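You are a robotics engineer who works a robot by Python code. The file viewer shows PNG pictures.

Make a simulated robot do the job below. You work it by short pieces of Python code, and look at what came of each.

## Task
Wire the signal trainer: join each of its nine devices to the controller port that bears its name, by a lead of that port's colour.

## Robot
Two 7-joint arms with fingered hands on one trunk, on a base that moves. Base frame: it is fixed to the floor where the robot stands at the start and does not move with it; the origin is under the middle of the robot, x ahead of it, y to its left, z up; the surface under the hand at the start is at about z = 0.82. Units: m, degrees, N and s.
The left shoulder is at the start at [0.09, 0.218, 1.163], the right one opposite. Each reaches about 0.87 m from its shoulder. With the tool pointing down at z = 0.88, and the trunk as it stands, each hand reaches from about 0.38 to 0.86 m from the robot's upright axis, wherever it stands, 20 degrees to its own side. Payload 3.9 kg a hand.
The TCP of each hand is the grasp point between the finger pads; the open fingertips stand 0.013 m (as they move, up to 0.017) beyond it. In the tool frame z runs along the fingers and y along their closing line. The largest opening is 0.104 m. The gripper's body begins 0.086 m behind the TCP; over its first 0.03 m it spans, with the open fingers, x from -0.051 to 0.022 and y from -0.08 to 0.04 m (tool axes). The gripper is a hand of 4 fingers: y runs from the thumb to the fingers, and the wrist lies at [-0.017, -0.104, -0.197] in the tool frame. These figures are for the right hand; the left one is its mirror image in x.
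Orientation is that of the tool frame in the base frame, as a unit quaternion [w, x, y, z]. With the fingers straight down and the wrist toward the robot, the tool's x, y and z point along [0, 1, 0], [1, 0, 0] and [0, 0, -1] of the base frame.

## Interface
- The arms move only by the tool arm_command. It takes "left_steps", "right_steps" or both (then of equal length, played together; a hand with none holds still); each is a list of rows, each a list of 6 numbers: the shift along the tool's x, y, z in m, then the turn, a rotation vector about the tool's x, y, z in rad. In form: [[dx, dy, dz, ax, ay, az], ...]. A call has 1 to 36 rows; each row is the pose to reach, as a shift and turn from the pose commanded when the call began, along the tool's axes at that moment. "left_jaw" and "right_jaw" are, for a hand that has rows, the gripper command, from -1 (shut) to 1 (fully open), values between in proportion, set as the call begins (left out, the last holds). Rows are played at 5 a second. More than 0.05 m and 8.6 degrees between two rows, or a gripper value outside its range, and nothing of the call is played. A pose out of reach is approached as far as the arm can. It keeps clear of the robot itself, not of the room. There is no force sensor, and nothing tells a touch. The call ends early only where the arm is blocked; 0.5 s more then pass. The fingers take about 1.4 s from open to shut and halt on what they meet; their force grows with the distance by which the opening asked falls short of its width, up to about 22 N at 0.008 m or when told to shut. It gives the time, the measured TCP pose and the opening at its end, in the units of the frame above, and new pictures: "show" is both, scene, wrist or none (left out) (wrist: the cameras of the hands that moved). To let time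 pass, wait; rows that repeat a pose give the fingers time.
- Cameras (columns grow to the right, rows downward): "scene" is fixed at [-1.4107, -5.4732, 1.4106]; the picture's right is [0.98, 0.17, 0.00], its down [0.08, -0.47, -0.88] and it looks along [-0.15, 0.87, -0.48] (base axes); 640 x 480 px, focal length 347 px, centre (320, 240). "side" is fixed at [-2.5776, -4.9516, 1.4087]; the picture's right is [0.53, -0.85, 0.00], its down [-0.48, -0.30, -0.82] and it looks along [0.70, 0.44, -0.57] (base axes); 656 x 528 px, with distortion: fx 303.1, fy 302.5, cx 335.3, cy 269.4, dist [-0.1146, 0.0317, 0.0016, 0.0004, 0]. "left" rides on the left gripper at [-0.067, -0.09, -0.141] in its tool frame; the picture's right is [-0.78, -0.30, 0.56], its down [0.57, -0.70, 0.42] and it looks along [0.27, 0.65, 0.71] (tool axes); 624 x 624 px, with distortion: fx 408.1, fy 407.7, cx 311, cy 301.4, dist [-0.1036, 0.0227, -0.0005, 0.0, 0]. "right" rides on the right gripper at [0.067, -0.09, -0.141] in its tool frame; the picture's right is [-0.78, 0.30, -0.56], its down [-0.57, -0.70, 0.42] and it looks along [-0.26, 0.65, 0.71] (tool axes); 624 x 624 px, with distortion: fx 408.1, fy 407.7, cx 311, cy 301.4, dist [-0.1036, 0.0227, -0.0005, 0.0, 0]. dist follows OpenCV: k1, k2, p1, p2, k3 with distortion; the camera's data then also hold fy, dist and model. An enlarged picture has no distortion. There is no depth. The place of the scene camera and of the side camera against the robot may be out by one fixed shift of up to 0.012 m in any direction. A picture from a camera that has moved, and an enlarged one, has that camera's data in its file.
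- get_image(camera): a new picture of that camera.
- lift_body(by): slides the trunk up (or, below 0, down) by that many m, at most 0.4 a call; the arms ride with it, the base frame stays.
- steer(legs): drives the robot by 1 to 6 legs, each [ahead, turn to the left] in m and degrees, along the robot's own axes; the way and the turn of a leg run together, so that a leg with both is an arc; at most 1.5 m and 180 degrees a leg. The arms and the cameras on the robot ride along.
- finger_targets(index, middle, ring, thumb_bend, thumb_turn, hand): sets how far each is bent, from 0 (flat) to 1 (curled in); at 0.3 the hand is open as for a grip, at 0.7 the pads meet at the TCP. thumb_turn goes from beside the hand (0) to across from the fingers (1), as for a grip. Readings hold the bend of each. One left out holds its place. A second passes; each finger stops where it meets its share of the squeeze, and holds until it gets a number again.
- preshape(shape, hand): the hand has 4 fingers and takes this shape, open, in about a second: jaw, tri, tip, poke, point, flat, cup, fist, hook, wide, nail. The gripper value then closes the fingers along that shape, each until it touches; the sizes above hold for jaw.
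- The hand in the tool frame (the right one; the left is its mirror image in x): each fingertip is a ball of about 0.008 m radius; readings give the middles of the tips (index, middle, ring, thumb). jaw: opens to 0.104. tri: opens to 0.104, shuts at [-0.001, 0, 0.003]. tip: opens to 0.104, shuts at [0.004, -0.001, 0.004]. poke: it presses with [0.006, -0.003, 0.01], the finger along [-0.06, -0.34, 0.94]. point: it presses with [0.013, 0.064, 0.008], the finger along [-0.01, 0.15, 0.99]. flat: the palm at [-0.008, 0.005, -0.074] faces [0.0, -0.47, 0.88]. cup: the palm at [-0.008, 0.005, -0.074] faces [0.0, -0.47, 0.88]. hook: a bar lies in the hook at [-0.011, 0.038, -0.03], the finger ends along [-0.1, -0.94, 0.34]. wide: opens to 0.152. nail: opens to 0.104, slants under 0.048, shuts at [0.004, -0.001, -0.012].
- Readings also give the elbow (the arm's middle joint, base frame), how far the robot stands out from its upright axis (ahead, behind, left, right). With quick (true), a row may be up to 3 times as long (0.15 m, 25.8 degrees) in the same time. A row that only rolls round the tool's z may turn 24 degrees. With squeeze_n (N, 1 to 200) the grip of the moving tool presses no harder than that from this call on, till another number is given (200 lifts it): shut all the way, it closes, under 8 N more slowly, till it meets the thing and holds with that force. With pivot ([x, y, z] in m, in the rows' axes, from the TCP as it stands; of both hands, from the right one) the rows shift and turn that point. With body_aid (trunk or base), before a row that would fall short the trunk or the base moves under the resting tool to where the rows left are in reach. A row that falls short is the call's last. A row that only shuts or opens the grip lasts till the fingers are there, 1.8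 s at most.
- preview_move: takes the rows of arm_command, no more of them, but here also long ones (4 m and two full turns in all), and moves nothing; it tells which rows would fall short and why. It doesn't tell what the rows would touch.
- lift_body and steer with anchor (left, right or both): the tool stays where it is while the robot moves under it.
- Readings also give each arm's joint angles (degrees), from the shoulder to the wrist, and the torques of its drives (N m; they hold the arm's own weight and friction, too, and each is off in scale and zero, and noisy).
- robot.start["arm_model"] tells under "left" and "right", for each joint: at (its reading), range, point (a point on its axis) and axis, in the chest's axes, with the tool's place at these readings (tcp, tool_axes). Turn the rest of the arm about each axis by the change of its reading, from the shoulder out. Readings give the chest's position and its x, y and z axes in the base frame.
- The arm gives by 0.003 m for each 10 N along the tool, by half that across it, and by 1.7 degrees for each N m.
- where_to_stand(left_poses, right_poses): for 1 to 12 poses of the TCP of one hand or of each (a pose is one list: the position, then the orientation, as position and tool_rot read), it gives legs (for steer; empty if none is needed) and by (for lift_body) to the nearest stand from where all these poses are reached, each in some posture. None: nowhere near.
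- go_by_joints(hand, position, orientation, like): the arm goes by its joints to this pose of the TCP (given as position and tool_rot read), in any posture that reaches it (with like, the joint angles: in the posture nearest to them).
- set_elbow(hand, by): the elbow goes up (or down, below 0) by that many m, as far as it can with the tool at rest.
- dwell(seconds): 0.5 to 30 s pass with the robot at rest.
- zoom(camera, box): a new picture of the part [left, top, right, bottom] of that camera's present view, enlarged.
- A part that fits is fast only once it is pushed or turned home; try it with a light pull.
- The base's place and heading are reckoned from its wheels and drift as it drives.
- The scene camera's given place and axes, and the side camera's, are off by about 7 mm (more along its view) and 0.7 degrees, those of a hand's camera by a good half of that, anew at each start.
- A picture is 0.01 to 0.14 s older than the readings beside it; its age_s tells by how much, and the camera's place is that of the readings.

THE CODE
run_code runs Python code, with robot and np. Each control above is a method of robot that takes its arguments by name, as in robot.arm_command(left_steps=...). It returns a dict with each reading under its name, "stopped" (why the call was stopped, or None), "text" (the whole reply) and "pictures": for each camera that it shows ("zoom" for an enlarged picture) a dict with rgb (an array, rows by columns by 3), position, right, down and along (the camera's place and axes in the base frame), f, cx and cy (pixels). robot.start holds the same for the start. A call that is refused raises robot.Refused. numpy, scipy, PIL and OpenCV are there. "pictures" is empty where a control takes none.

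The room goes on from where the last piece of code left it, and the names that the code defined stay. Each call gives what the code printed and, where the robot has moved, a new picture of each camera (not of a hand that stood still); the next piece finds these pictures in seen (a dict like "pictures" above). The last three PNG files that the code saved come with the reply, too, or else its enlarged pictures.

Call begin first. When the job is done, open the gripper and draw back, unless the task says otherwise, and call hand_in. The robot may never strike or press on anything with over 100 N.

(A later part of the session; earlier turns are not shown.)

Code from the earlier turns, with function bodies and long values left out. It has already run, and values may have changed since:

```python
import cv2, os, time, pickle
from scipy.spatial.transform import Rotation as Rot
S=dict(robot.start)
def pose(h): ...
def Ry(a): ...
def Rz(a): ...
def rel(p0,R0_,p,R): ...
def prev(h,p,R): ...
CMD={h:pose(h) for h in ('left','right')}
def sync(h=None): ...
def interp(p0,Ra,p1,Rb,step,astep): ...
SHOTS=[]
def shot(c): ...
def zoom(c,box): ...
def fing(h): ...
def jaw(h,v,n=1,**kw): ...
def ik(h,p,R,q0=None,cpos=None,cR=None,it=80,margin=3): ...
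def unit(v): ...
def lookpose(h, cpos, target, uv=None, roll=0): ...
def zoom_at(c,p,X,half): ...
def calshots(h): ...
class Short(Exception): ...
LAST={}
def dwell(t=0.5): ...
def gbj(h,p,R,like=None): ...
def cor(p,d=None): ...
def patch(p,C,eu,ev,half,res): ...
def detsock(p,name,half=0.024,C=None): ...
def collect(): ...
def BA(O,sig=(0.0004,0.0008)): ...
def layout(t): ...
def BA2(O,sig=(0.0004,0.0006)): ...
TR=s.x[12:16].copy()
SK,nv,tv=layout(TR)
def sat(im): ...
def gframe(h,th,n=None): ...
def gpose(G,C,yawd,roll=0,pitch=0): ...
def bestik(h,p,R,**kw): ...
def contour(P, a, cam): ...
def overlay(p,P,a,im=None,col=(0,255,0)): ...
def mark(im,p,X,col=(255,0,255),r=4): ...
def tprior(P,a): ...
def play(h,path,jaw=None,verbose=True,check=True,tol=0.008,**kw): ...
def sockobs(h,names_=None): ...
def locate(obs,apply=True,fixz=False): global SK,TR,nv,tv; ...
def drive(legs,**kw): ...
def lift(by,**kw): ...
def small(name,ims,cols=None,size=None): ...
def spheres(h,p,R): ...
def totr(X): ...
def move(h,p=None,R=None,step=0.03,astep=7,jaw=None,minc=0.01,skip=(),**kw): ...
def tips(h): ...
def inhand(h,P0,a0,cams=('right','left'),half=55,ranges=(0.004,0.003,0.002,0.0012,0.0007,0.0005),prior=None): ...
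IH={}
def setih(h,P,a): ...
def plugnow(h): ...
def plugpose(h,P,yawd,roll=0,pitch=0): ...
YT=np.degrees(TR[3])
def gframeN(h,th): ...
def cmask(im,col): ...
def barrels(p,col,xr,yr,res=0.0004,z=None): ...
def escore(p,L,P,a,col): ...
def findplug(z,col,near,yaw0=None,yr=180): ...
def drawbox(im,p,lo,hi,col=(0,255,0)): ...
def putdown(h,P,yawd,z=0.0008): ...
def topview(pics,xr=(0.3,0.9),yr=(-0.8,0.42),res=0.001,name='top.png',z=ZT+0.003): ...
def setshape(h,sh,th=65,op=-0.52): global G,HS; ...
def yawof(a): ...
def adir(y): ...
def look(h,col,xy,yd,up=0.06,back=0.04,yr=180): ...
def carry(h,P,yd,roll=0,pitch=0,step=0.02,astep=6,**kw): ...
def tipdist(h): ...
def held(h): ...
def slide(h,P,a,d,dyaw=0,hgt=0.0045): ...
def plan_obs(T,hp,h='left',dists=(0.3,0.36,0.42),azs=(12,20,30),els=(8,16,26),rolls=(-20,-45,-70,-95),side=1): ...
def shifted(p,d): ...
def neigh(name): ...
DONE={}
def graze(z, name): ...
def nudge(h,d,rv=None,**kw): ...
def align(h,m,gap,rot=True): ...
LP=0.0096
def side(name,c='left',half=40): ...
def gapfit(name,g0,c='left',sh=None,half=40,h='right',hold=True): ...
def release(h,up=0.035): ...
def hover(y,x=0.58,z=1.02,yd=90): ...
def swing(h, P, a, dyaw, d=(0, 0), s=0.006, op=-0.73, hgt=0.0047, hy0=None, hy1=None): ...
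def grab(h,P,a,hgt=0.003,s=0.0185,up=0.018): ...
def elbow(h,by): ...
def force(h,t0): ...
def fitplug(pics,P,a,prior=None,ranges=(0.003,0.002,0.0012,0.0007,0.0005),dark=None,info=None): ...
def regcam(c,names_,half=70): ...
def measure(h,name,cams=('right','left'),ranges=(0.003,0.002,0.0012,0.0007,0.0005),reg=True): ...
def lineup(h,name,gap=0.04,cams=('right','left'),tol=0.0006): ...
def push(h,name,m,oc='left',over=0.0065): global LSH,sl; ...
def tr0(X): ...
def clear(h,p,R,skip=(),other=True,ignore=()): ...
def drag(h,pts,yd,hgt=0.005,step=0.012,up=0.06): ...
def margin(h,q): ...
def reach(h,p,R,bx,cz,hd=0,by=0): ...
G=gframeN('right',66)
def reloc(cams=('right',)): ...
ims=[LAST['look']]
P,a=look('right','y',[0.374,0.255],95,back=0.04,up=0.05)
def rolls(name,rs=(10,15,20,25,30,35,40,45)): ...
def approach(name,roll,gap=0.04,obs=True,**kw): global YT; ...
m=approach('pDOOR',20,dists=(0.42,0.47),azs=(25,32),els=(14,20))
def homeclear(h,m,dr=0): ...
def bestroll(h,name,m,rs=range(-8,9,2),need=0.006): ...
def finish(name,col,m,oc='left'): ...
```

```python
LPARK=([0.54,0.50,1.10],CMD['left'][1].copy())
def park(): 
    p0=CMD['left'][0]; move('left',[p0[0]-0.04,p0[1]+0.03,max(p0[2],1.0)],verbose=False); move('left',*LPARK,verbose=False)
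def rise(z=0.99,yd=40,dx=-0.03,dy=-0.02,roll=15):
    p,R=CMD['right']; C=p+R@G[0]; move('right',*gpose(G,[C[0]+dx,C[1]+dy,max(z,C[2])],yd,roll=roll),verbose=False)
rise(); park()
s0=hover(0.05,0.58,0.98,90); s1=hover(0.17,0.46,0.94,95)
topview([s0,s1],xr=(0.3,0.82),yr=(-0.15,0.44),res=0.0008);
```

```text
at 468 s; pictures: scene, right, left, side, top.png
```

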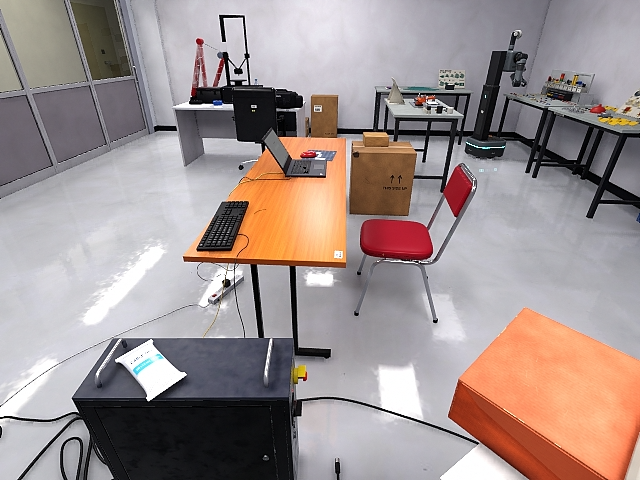

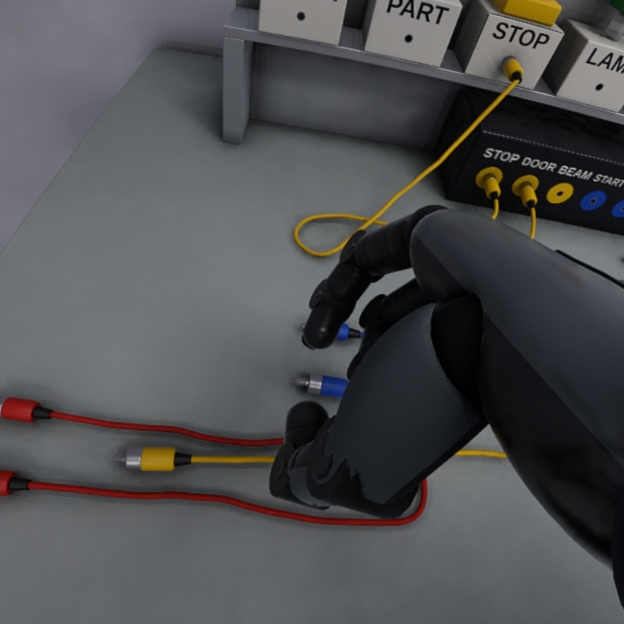

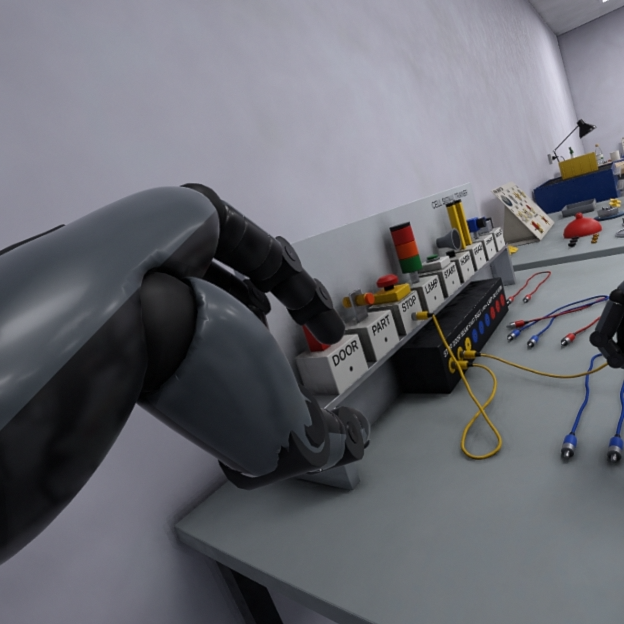

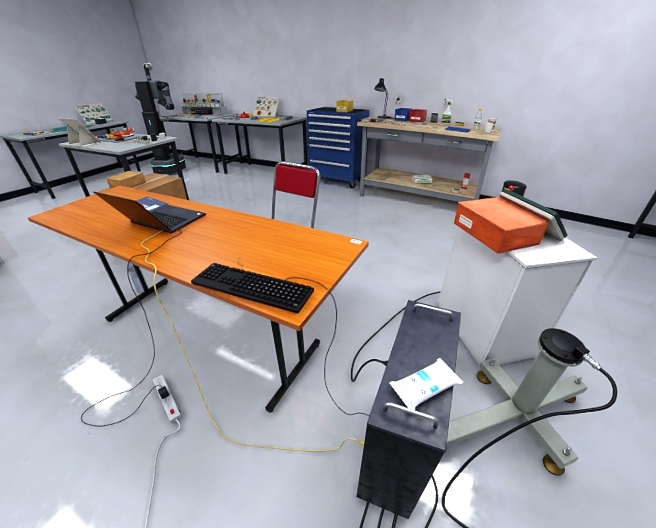

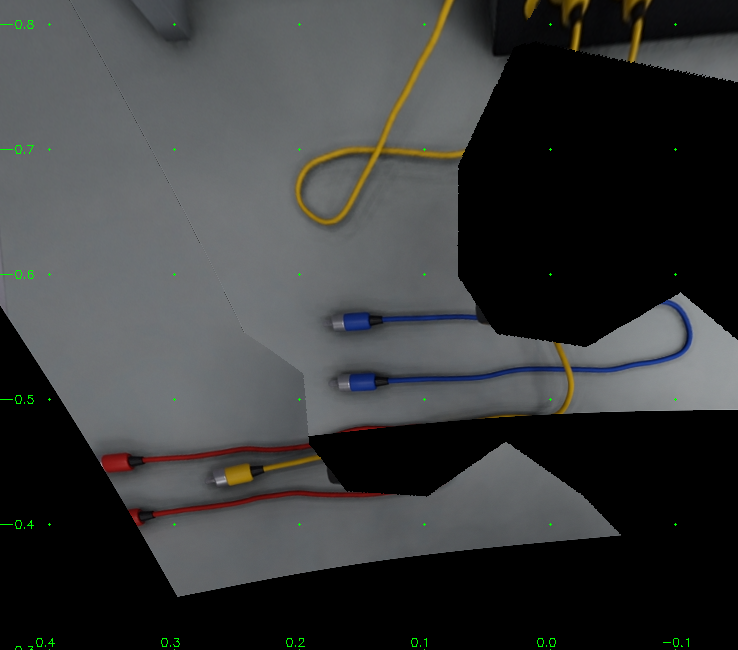

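```python
setshape('right','tip',64,op=-0.55)
P,a=look('right','r',[0.448,0.345],93); ims=[LAST['look']]
slide('right',P,a,[0.055,-0.012],dyaw=-12)
P,a=look('right','r',[0.403,0.338],95); ims.append(LAST['look'])
slide('right',P,a,[-0.028,-0.004],dyaw=6)
move('right',CMD['right'][0]+[0.04,-0.08,0.04],verbose=False)
setshape('right','nail',65)
P,a=look('right','y',[0.438,0.246],105,back=0.045,up=0.05); ims.append(LAST['look'])
small('a.png',ims,size=350); topview([SHOTS[-1]],xr=(0.35,0.55),yr=(0.18,0.40),res=0.0005);
```

```text
found [0.4467 0.3598 0.8279] yaw 95.2 pitch -0.4 inl 72 76
slid, w 0.0104 z err 0.00010833383630792781
found [0.4033 0.3529 0.8278] yaw 99.2 pitch -0.4 inl 74 76
slid, w 0.0128 z err 8.333836307938824e-06
found [0.4384 0.2635 0.828 ] yaw 102.3 pitch 0.1 inl 68 76
at 498 s; pictures: scene, right, side, a.png, top.png
```

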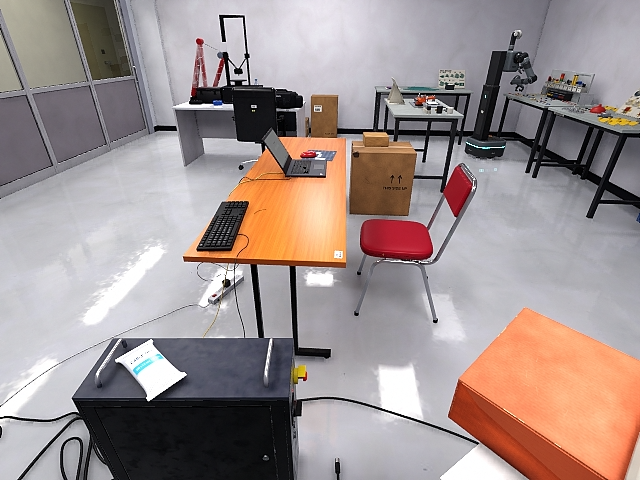

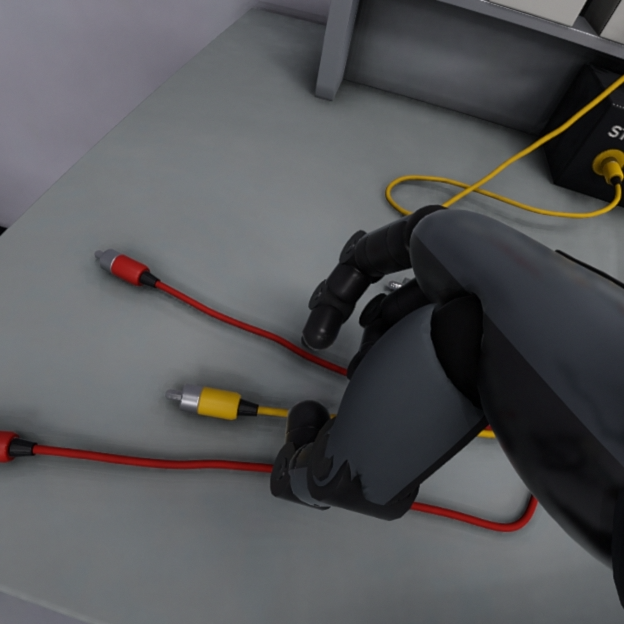

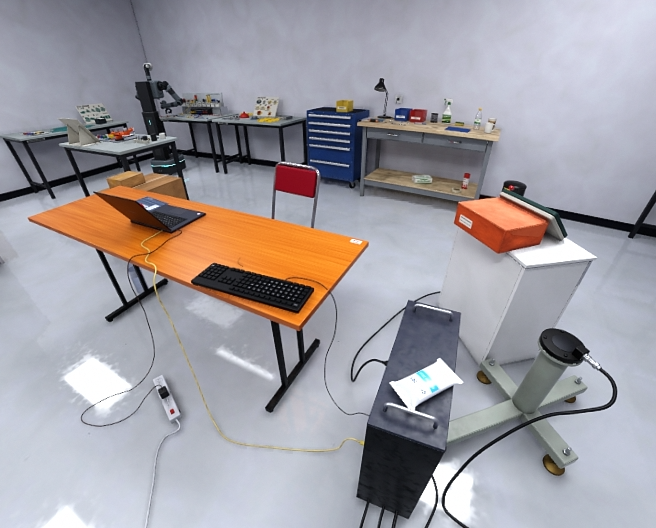

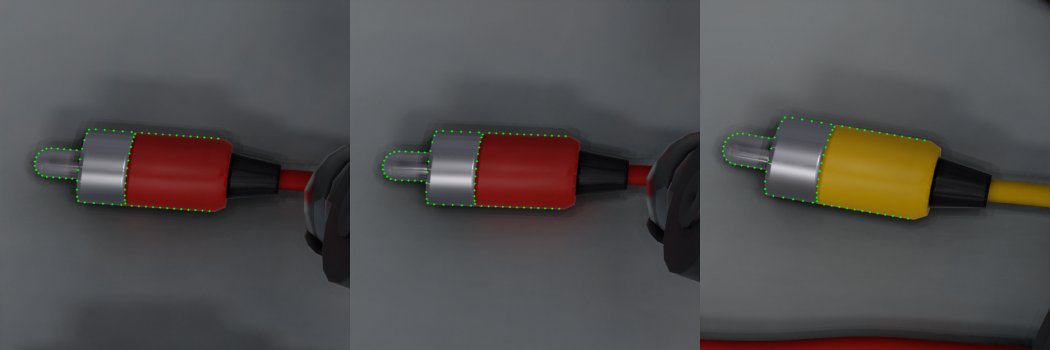

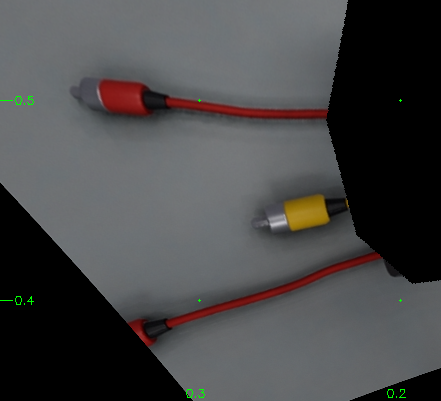

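```python
IH0=(np.array([0.0195,-0.0078,-0.0038]),unit([0.92,-0.26,0.29]))
def pick(P,a,**kw):
    grab('right',P,a,**kw); IH['right']=IH0
pick(P,a)
carry('right',[0.45,0.26,0.98],95,roll=5,verbose=False)
carry('right',[0.58,0.27,1.04],70,roll=15); held('right')
rolls('dDOOR',(20,30,40))
hp=plugpose('right',SK['dDOOR']-nv*0.02,YT,roll=30); print(ik('right',*hp)[:2])
ob=plan_obs(SK['dDOOR'],hp,dists=(0.27,0.32,0.37),azs=(25,35,45),els=(0,8,16),rolls=(10,-20,-45,-70,-95))
```

```text
grab err [ 1.5 -0.3 -0.8] w 0.0074 0.0077 tipdist 25.6
right at [0.575  0.2542 1.0291] err mm [ 1.2  2.  -1. ] deg [-0.1  0.2 -0. ] w 0.005 q [52.3, 16.4, -59.5, 104.1, 31.9, -115.0, 139.4] elbow z 1.1342
20 (0.0109, 'tbase', 'door'); 30 (0.0109, 'tbase', 'door'); 40 (0.0089, 'ipip', 'shelf'); 
(array([  55.0488,  -12.8861,   -7.9172,   46.4603,   -4.3026, -101.2663,  157.4578]), np.float64(4.526449213318459e-06))
obs [ 1.26  0.27 45.    0.   10.  ] [0.7544 0.3487 0.9787] [  41.   15.    6.   45.  108.  -67. -106.] [0.2919 0.3613 1.1074]
at 508 s; pictures: scene, right, side
```

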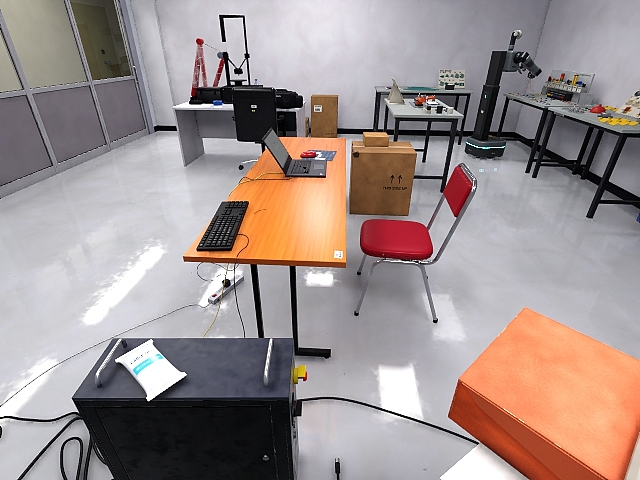

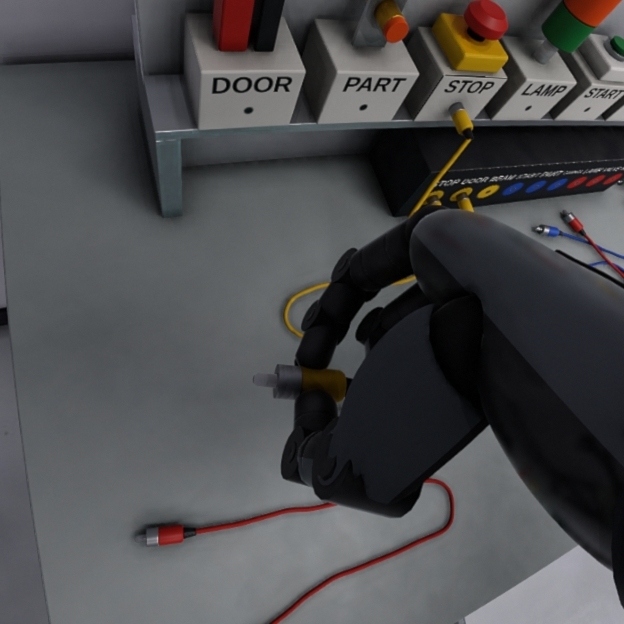

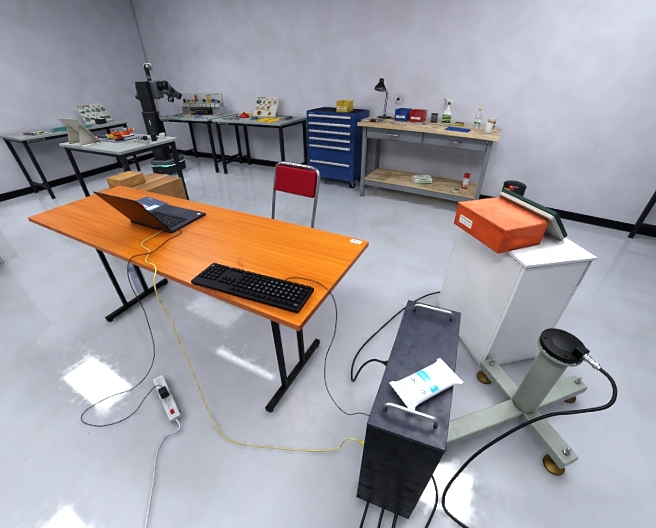

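```python
carry('right',[0.66,0.25,0.985],55,roll=22)
elbow('right',-0.06)
carry('right',[0.70,0.235,0.975],25,roll=28)
elbow('right',-0.04)
m=approach('dDOOR',30,dists=(0.27,0.32,0.37),azs=(25,35,45),els=(0,8,16),rolls=(10,-20,-45,-70,-95))
print(S['right_joint angles'])
```

```text
right at [0.6481 0.2349 0.9729] err mm [-0.3 -0.2 -2.2] deg [-0.2  0.4 -0.3] w 0.005 q [48.6, 16.7, -53.7, 90.5, 32.9, -106.9, 142.4] elbow z 1.1251
elbow [0.4139, -0.0563, 1.0732] [34.8, -5.1, -33.0, 83.2, -1.5, -110.5, 119.9] [-0.2598  1.7025 -1.903 ]
right at [0.6825 0.2289 0.9641] err mm [ 0.5  0.1 -1.2] deg [0.  0.1 0.1] w 0.0041 q [41.8, -0.5, -33.1, 76.3, 13.3, -111.8, 152.2] elbow z 1.0965
elbow [0.4311, -0.0411, 1.0889] [40.2, -5.9, -27.5, 74.4, 4.7, -112.0, 147.5] [-0.3331  0.7531 -0.5604]
right at [0.7241 0.2322 0.9547] err mm [ 0.5 -0.6 -1.5] deg [-0.1  0.  -0. ] w 0.0042 q [49.8, -1.4, -30.7, 62.0, 18.3, -107.0, 169.7] elbow z 1.1232
obs [ 1.26  0.27 45.    0.   10.  ] [0.7544 0.3487 0.9787] [  41.   15.    6.   45.  108.  -67. -106.] [0.292  0.3614 1.1075]
left at [0.7512 0.3495 0.9798] err mm [-3.2  0.8  1.1] deg [-0.1 -0.2  0. ] w 0.0305 q [39.3, 15.7, 3.2, 48.0, 110.3, -66.2, -104.7] elbow z 1.1018
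tip(depth,right,up) [-41.77  -1.39   0.23] axis(r,u) [-3.1  1.4] inl 92 td 22.1 tool [16.8 -8.2 -5. ] [ 0.902 -0.318  0.292]  r:[-0.4  0.1 -0.5]2 l:[0.7 0.8 1.5]1
tip(depth,right,up) [-41.08  -0.87  -0.94] axis(r,u) [ 0.  -0.1] inl 96 td 22.1 tool [19.9 -9.2 -3.8] [ 0.901 -0.32   0.294]  r:[-1.4  0.3 -0.4]2 l:[0.7 0.8 1.6]1
tip(depth,right,up) [-39.69   0.08  -0.21] axis(r,u) [ 0.1 -0.1] inl 92 td 22.1 tool [17.6 -9.6 -5.2] [ 0.903 -0.317  0.291]  r:[-0.4  0.2 -0.9]2 l:[0.7 0.8 1.6]1
[51.4, -2.4, -29.1, 59.3, 19.0, -107.5, 172.0]
at 523 s; pictures: scene, right, left, side, a.png
```

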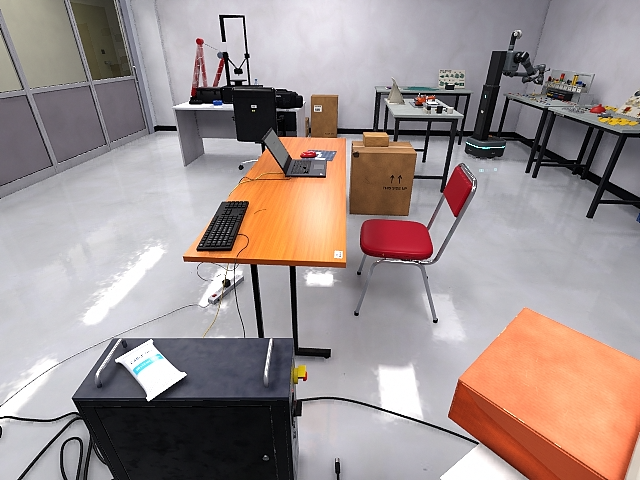

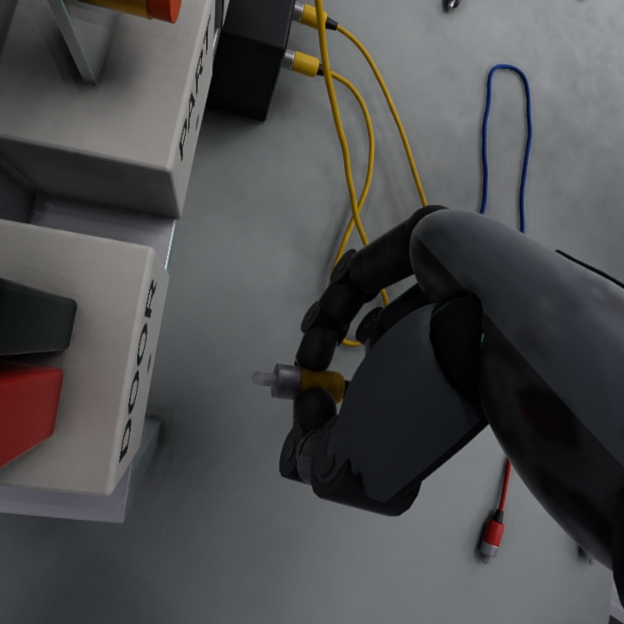

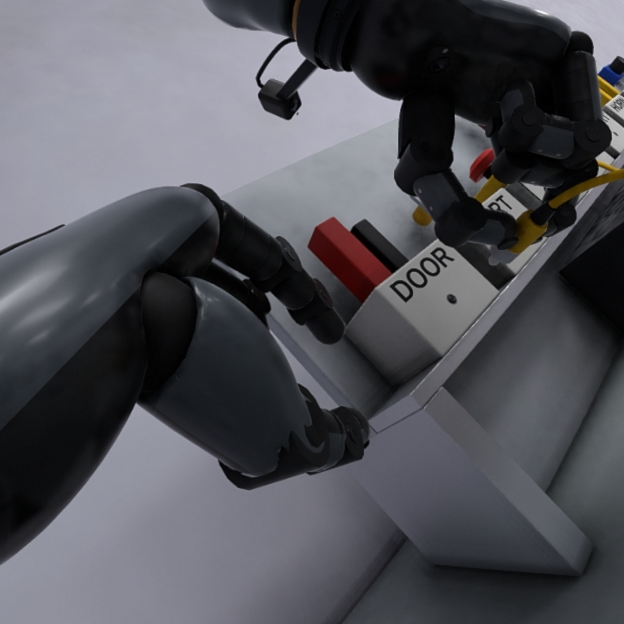

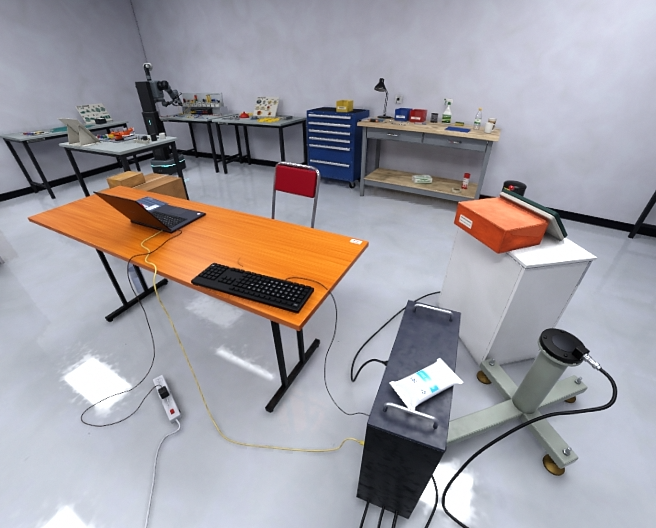

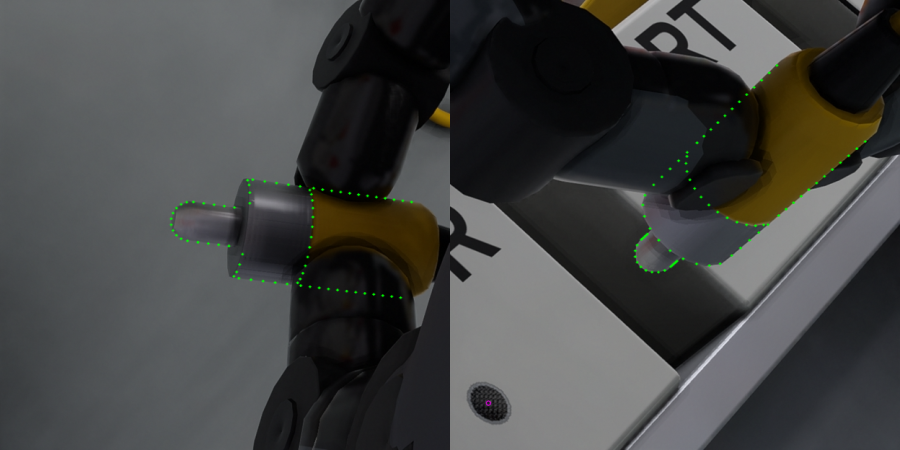

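```python
elbow('right',-0.04)
print(prev('right',pose('right')[0]+nv*0.058,pose('right')[1])[:150])
m=lineup('right','dDOOR'); print(S['right_joint angles'])
finish('dDOOR','y',m); print(S['right_joint angles'])
```

```text
elbow [0.4683, -0.0308, 1.1283] [51.4, -2.4, -29.1, 59.3, 19.0, -107.5, 172.0] [-0.571  -0.8834 -2.0399]
every row is in reach
right fingertips at the last pose, as now bent (base frame): [[0.786, 0.225, 0.964], [0.759, 0.219, 1.007], [0.74, 0.224, 1.011]
tip(depth,right,up) [-39.78   0.04  -0.25] axis(r,u) [ 0.1 -0.2] inl 93 td 22.1 tool [17.6 -9.5 -5.3] [ 0.903 -0.317  0.291]  r:[-0.3  0.2 -0.9]2 l:[0.7 0.8 1.6]1
tip(depth,right,up) [-39.77   0.04  -0.24] axis(r,u) [ 0.1 -0.2] inl 93 td 22.1 tool [17.6 -9.5 -5.3] [ 0.903 -0.317  0.291]  r:[-0.3  0.2 -0.9]2 l:[0.7 0.8 1.6]1
[51.4, -2.4, -29.1, 59.3, 19.0, -107.5, 172.0]
home clearance (0.0071, 'tbase', 'door') best ((0.0071, 'tbase', 'door'), 8)
3.5:4.1 F[ 4 -1  0] | 8.0:5.6 F[ 9 -2 -1] | 12.0:9.6 F[10 -3 -2] | 14.5:12.2 F[10 -4 -2] | 16.1:12.5 F[14 -4 -3] | 10.6:11.7 F[ 3  2 -1] | 7.6:9.8 F[-3  3  1] | 10.1:9.9 F[3 0 0]
[53.1, 1.8, -29.0, 65.0, 23.2, -113.0, 172.3]
at 543 s; pictures: scene, right, side, a.png
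```

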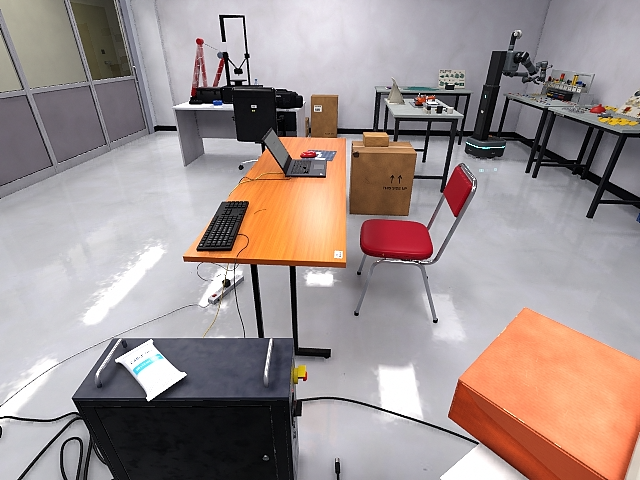

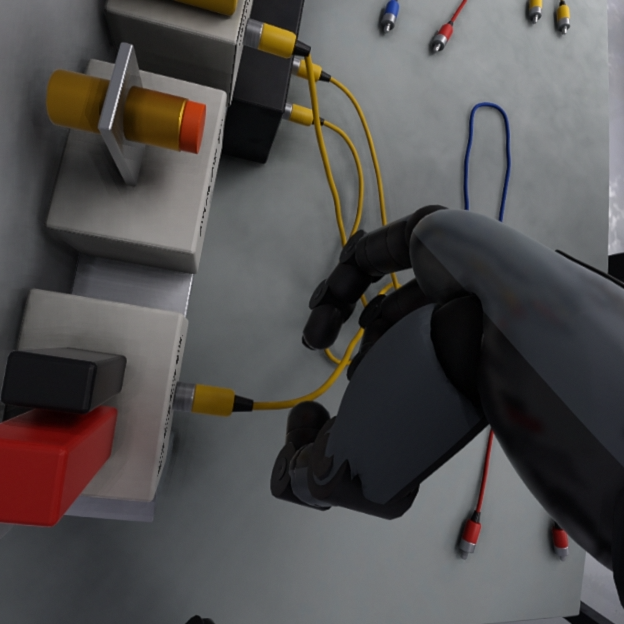

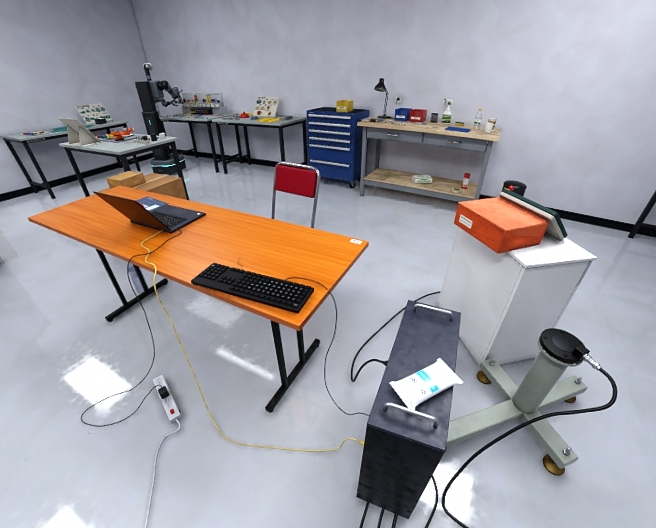

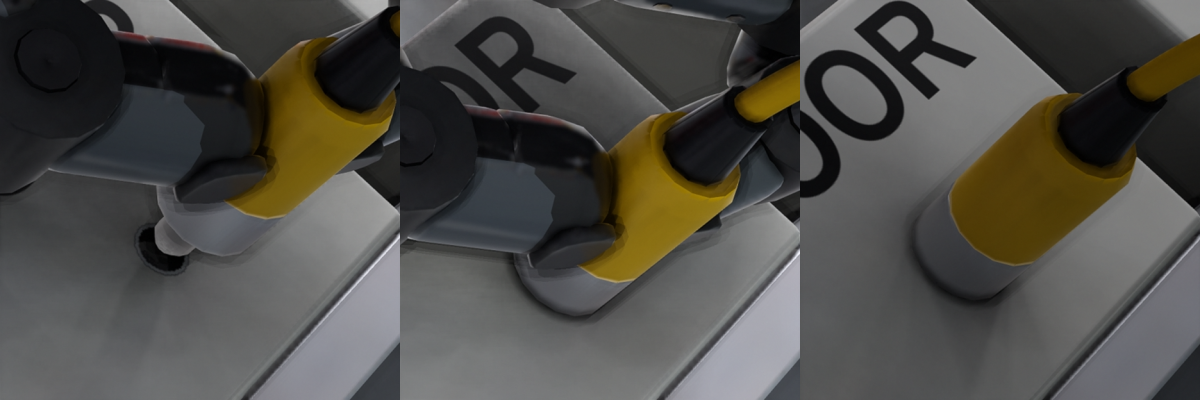

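```python
move('left',CMD['left'][0]+[-0.06,0.03,0.03],verbose=False); move('left',*LPARK,verbose=False)
move('right',*gpose(G,[0.66,0.2,1.01],45,roll=20),verbose=False)
s0=hover(0.0,0.62,1.0,80)
drive([[0,-22]])
print(pose('left')[0],pose('right')[0])
s1=hover(-0.28,0.62,1.0,90); reloc(('right',))
s2=hover(-0.42,0.52,0.98,90)
topview([s1,s2],xr=(0.38,0.85),yr=(-0.65,0.05),res=0.0008);
```

```text
base [0.1233, -0.0005, -0.3] None [0.1207, -0.0011, 1.295]
[0.6981 0.3061 1.1008] [ 0.5827 -0.1878  0.9854]
locate n 10 rms 0.078 change mm [-1.33 -3.38 -0.18 -6.21]
at 558 s; pictures: scene, right, left, side, a.png, top.png
```

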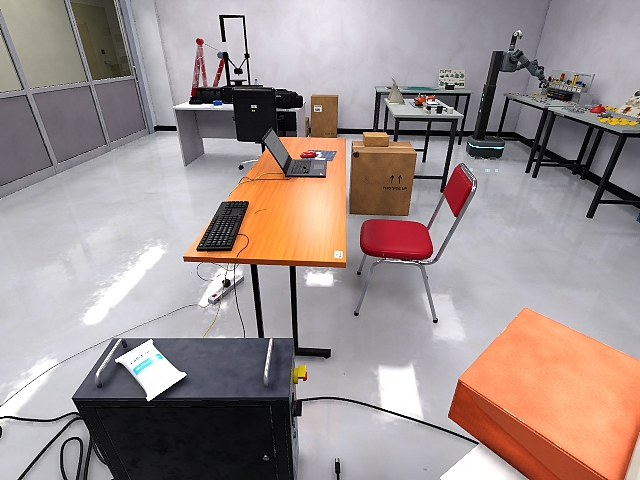

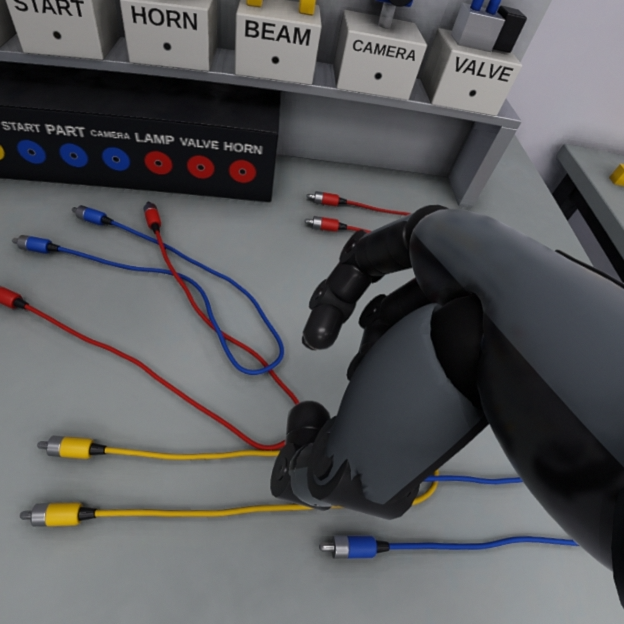

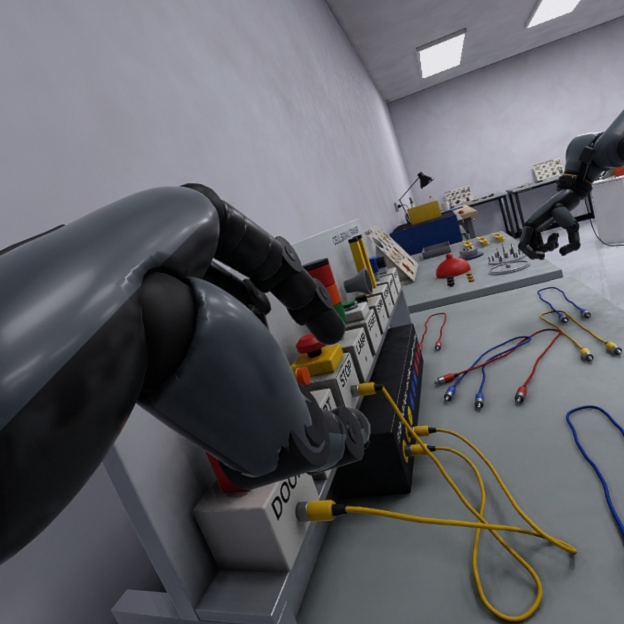

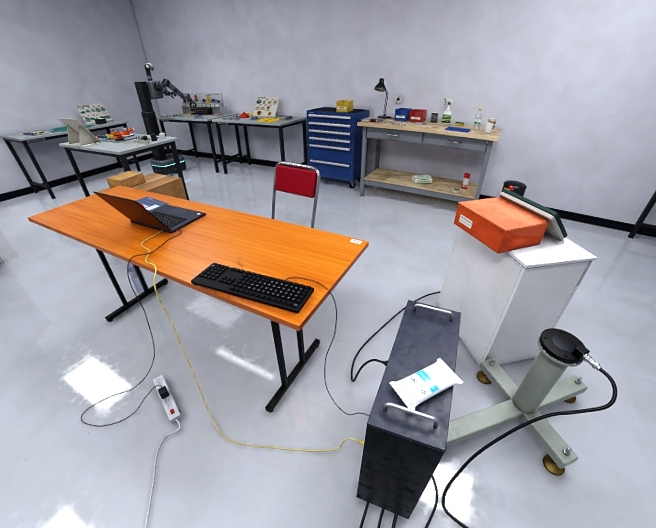

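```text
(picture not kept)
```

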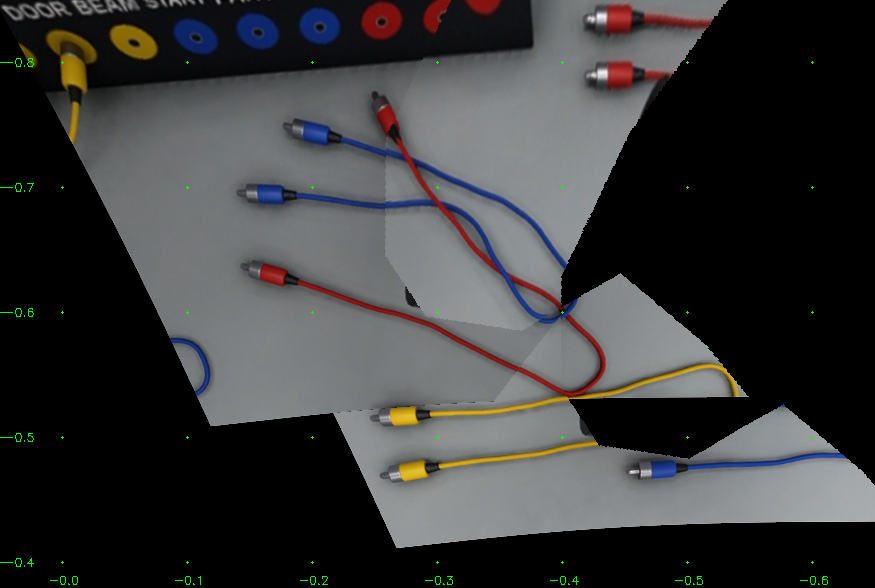

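```python
LPARK0=(np.array([0.60,0.33,1.08]),CMD['left'][1].copy())
move('left',*LPARK0,verbose=False)
setshape('right','tip',64,op=-0.55)
P,a=look('right','y',[0.472,-0.28],97); ims=[LAST['look']]
slide('right',P,a,[-0.02,0.004])
move('right',CMD['right'][0]+[0.05,-0.02,0.04],verbose=False)
setshape('right','nail',65)
P,a=look('right','y',[0.516,-0.27],95,back=0.04,up=0.05); ims.append(LAST['look'])
pick(P,a); print(S['right_joint angles'])
small('a.png',ims,size=350)
```

```text
found [ 0.4698 -0.2652  0.8275] yaw 99.5 pitch -1.0 inl 71 76
slid, w 0.0137 z err -0.0004916661636920061
found [ 0.5142 -0.2588  0.8278] yaw 92.9 pitch -0.5 inl 74 76
grab err [ 0.9  0.  -1.5] w 0.0089 0.0086 tipdist 26.3
[-29.9, 48.3, -17.1, 121.7, 24.0, -33.8, 51.5]
at 586 s; pictures: scene, right, left, side, a.png
```

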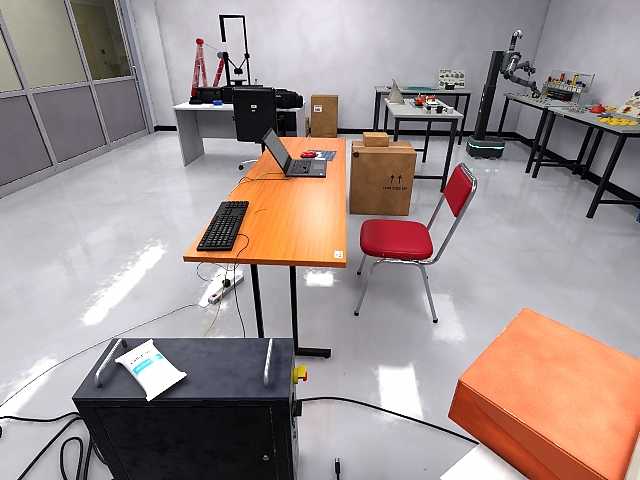

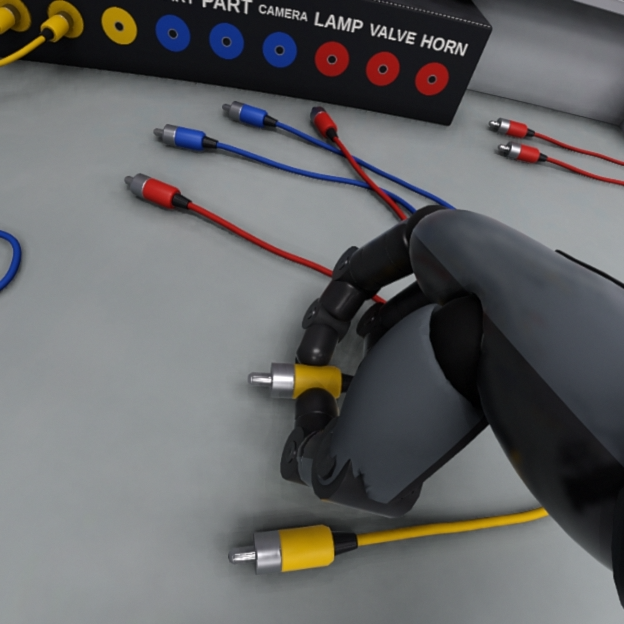

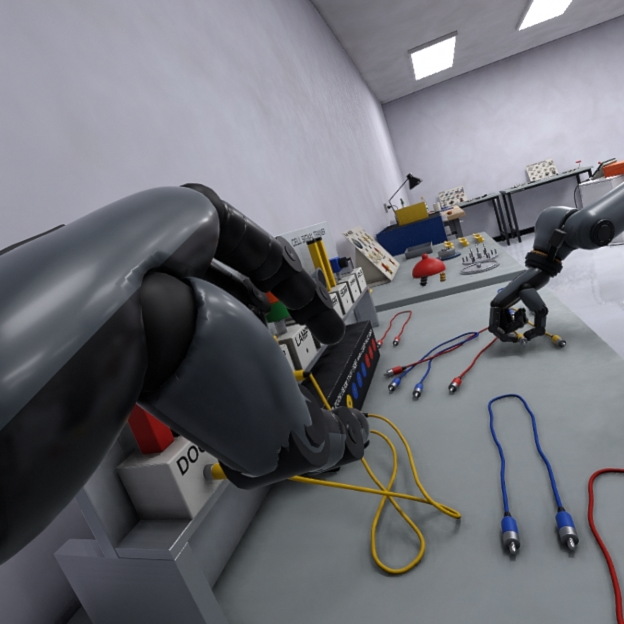

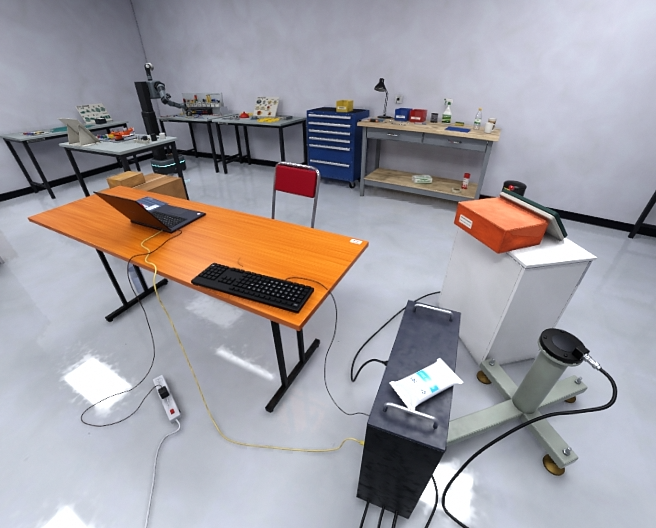

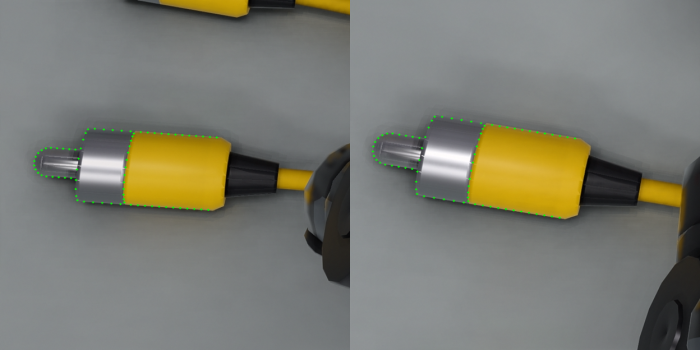

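```python
def sidez(box=[175,92,225,125]): return zoom('side',box)['rgb']
carry('right',[0.525,-0.17,0.875],92,step=0.012,verbose=False); i1=sidez()
carry('right',[0.535,-0.07,0.90],90,step=0.012,verbose=False); i2=sidez(); held('right')
carry('right',[0.55,0.0,0.94],80,roll=8,step=0.012); i3=sidez(); held('right')
small('a.png',[cv2.resize(i,(520,343)) for i in (i1,i2,i3)])
```

```text
right at [ 0.5503 -0.0174  0.929 ] err mm [ 2.2  1.4 -1.2] deg [-0.1 -0.   0.1] w 0.0061 q [-1.6, 9.7, -47.4, 120.4, -18.0, -91.1, 75.9] elbow z 1.0058
at 593 s; pictures: scene, right, side, a.png
```

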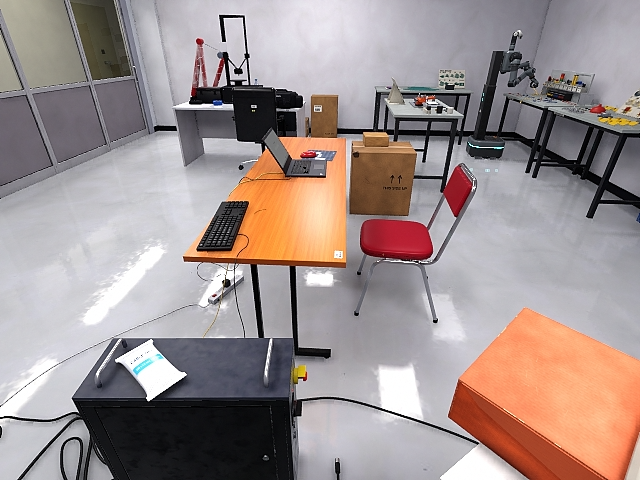

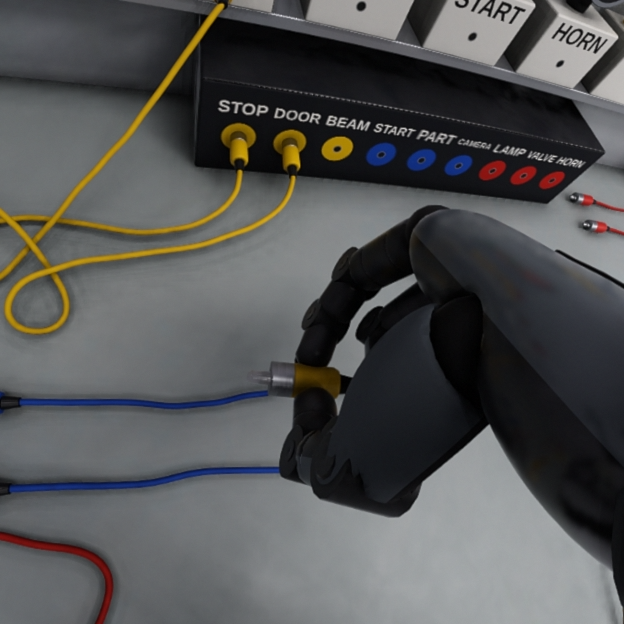

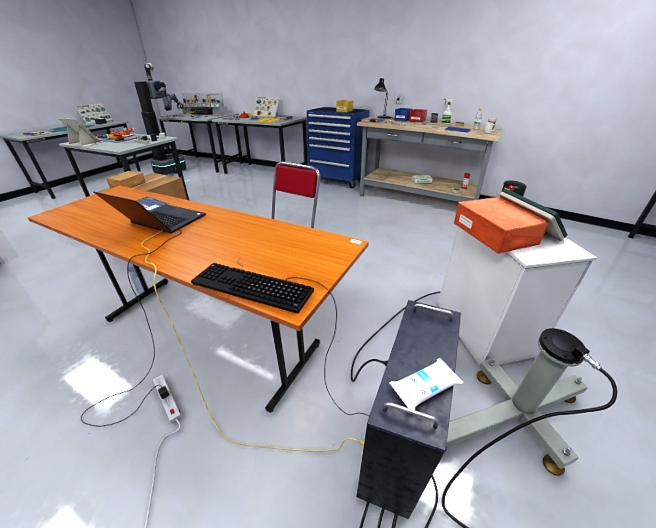

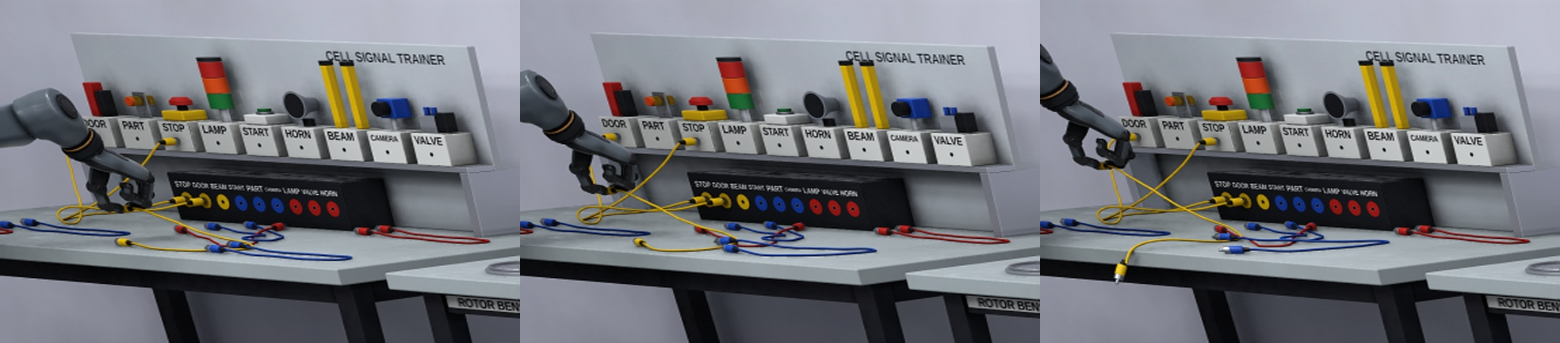

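```python
i1=zoom('side',[175,103,207,127])['rgb']; i2=zoom('scene',[510,85,558,121])['rgb']
pl,Rl=lookpose('left',np.array([0.42,0.30,1.22]),[0.45,-0.3,0.82],roll=-60); print(pl,ik('left',pl,Rl)[:2],clear('left',pl,Rl))
i3=zoom('left',[440,260,624,444])['rgb']
small('a.png',[cv2.resize(i1,(640,480)),cv2.resize(i2,(640,480)),cv2.resize(i3,(640,480))],2)
```

```text
[0.461  0.1958 1.078 ] (array([-23.2954,  65.3284,  17.8225, 135.9295, 118.0491, -66.4823,  -1.5364]), np.float64(0.00019622617447619155)) (0.1126, 'idip', 'other hand')
at 597 s; pictures: a.png
```

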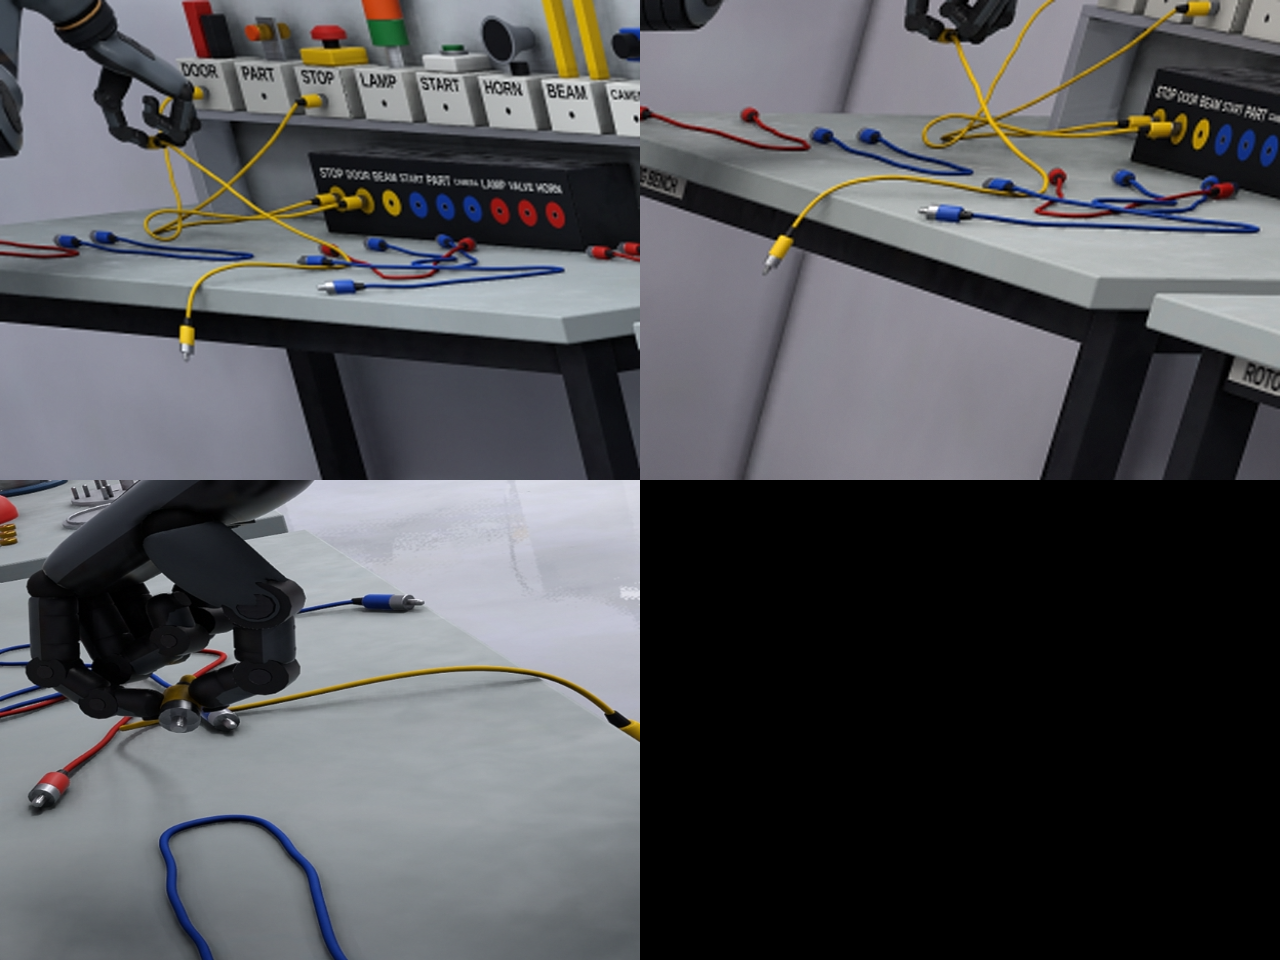

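```python
def z2(): return cv2.resize(zoom('scene',[508,81,564,123])['rgb'],(600,450))
carry('right',[0.62,-0.01,1.0],70,roll=10,step=0.012,verbose=False); i1=z2(); held('right')
carry('right',[0.68,0.0,1.05],60,roll=15,step=0.012); dwell(1); i2=z2(); held('right')
small('a.png',[i1,i2])
```

```text
right at [ 0.6703 -0.0162  1.0408] err mm [-0.5  0.3  0.7] deg [ 0.2 -0.1  0. ] w 0.0055 q [35.9, 13.0, -39.7, 106.7, 12.0, -113.3, 101.8] elbow z 1.0757
at 604 s; pictures: scene, right, side, a.png
```

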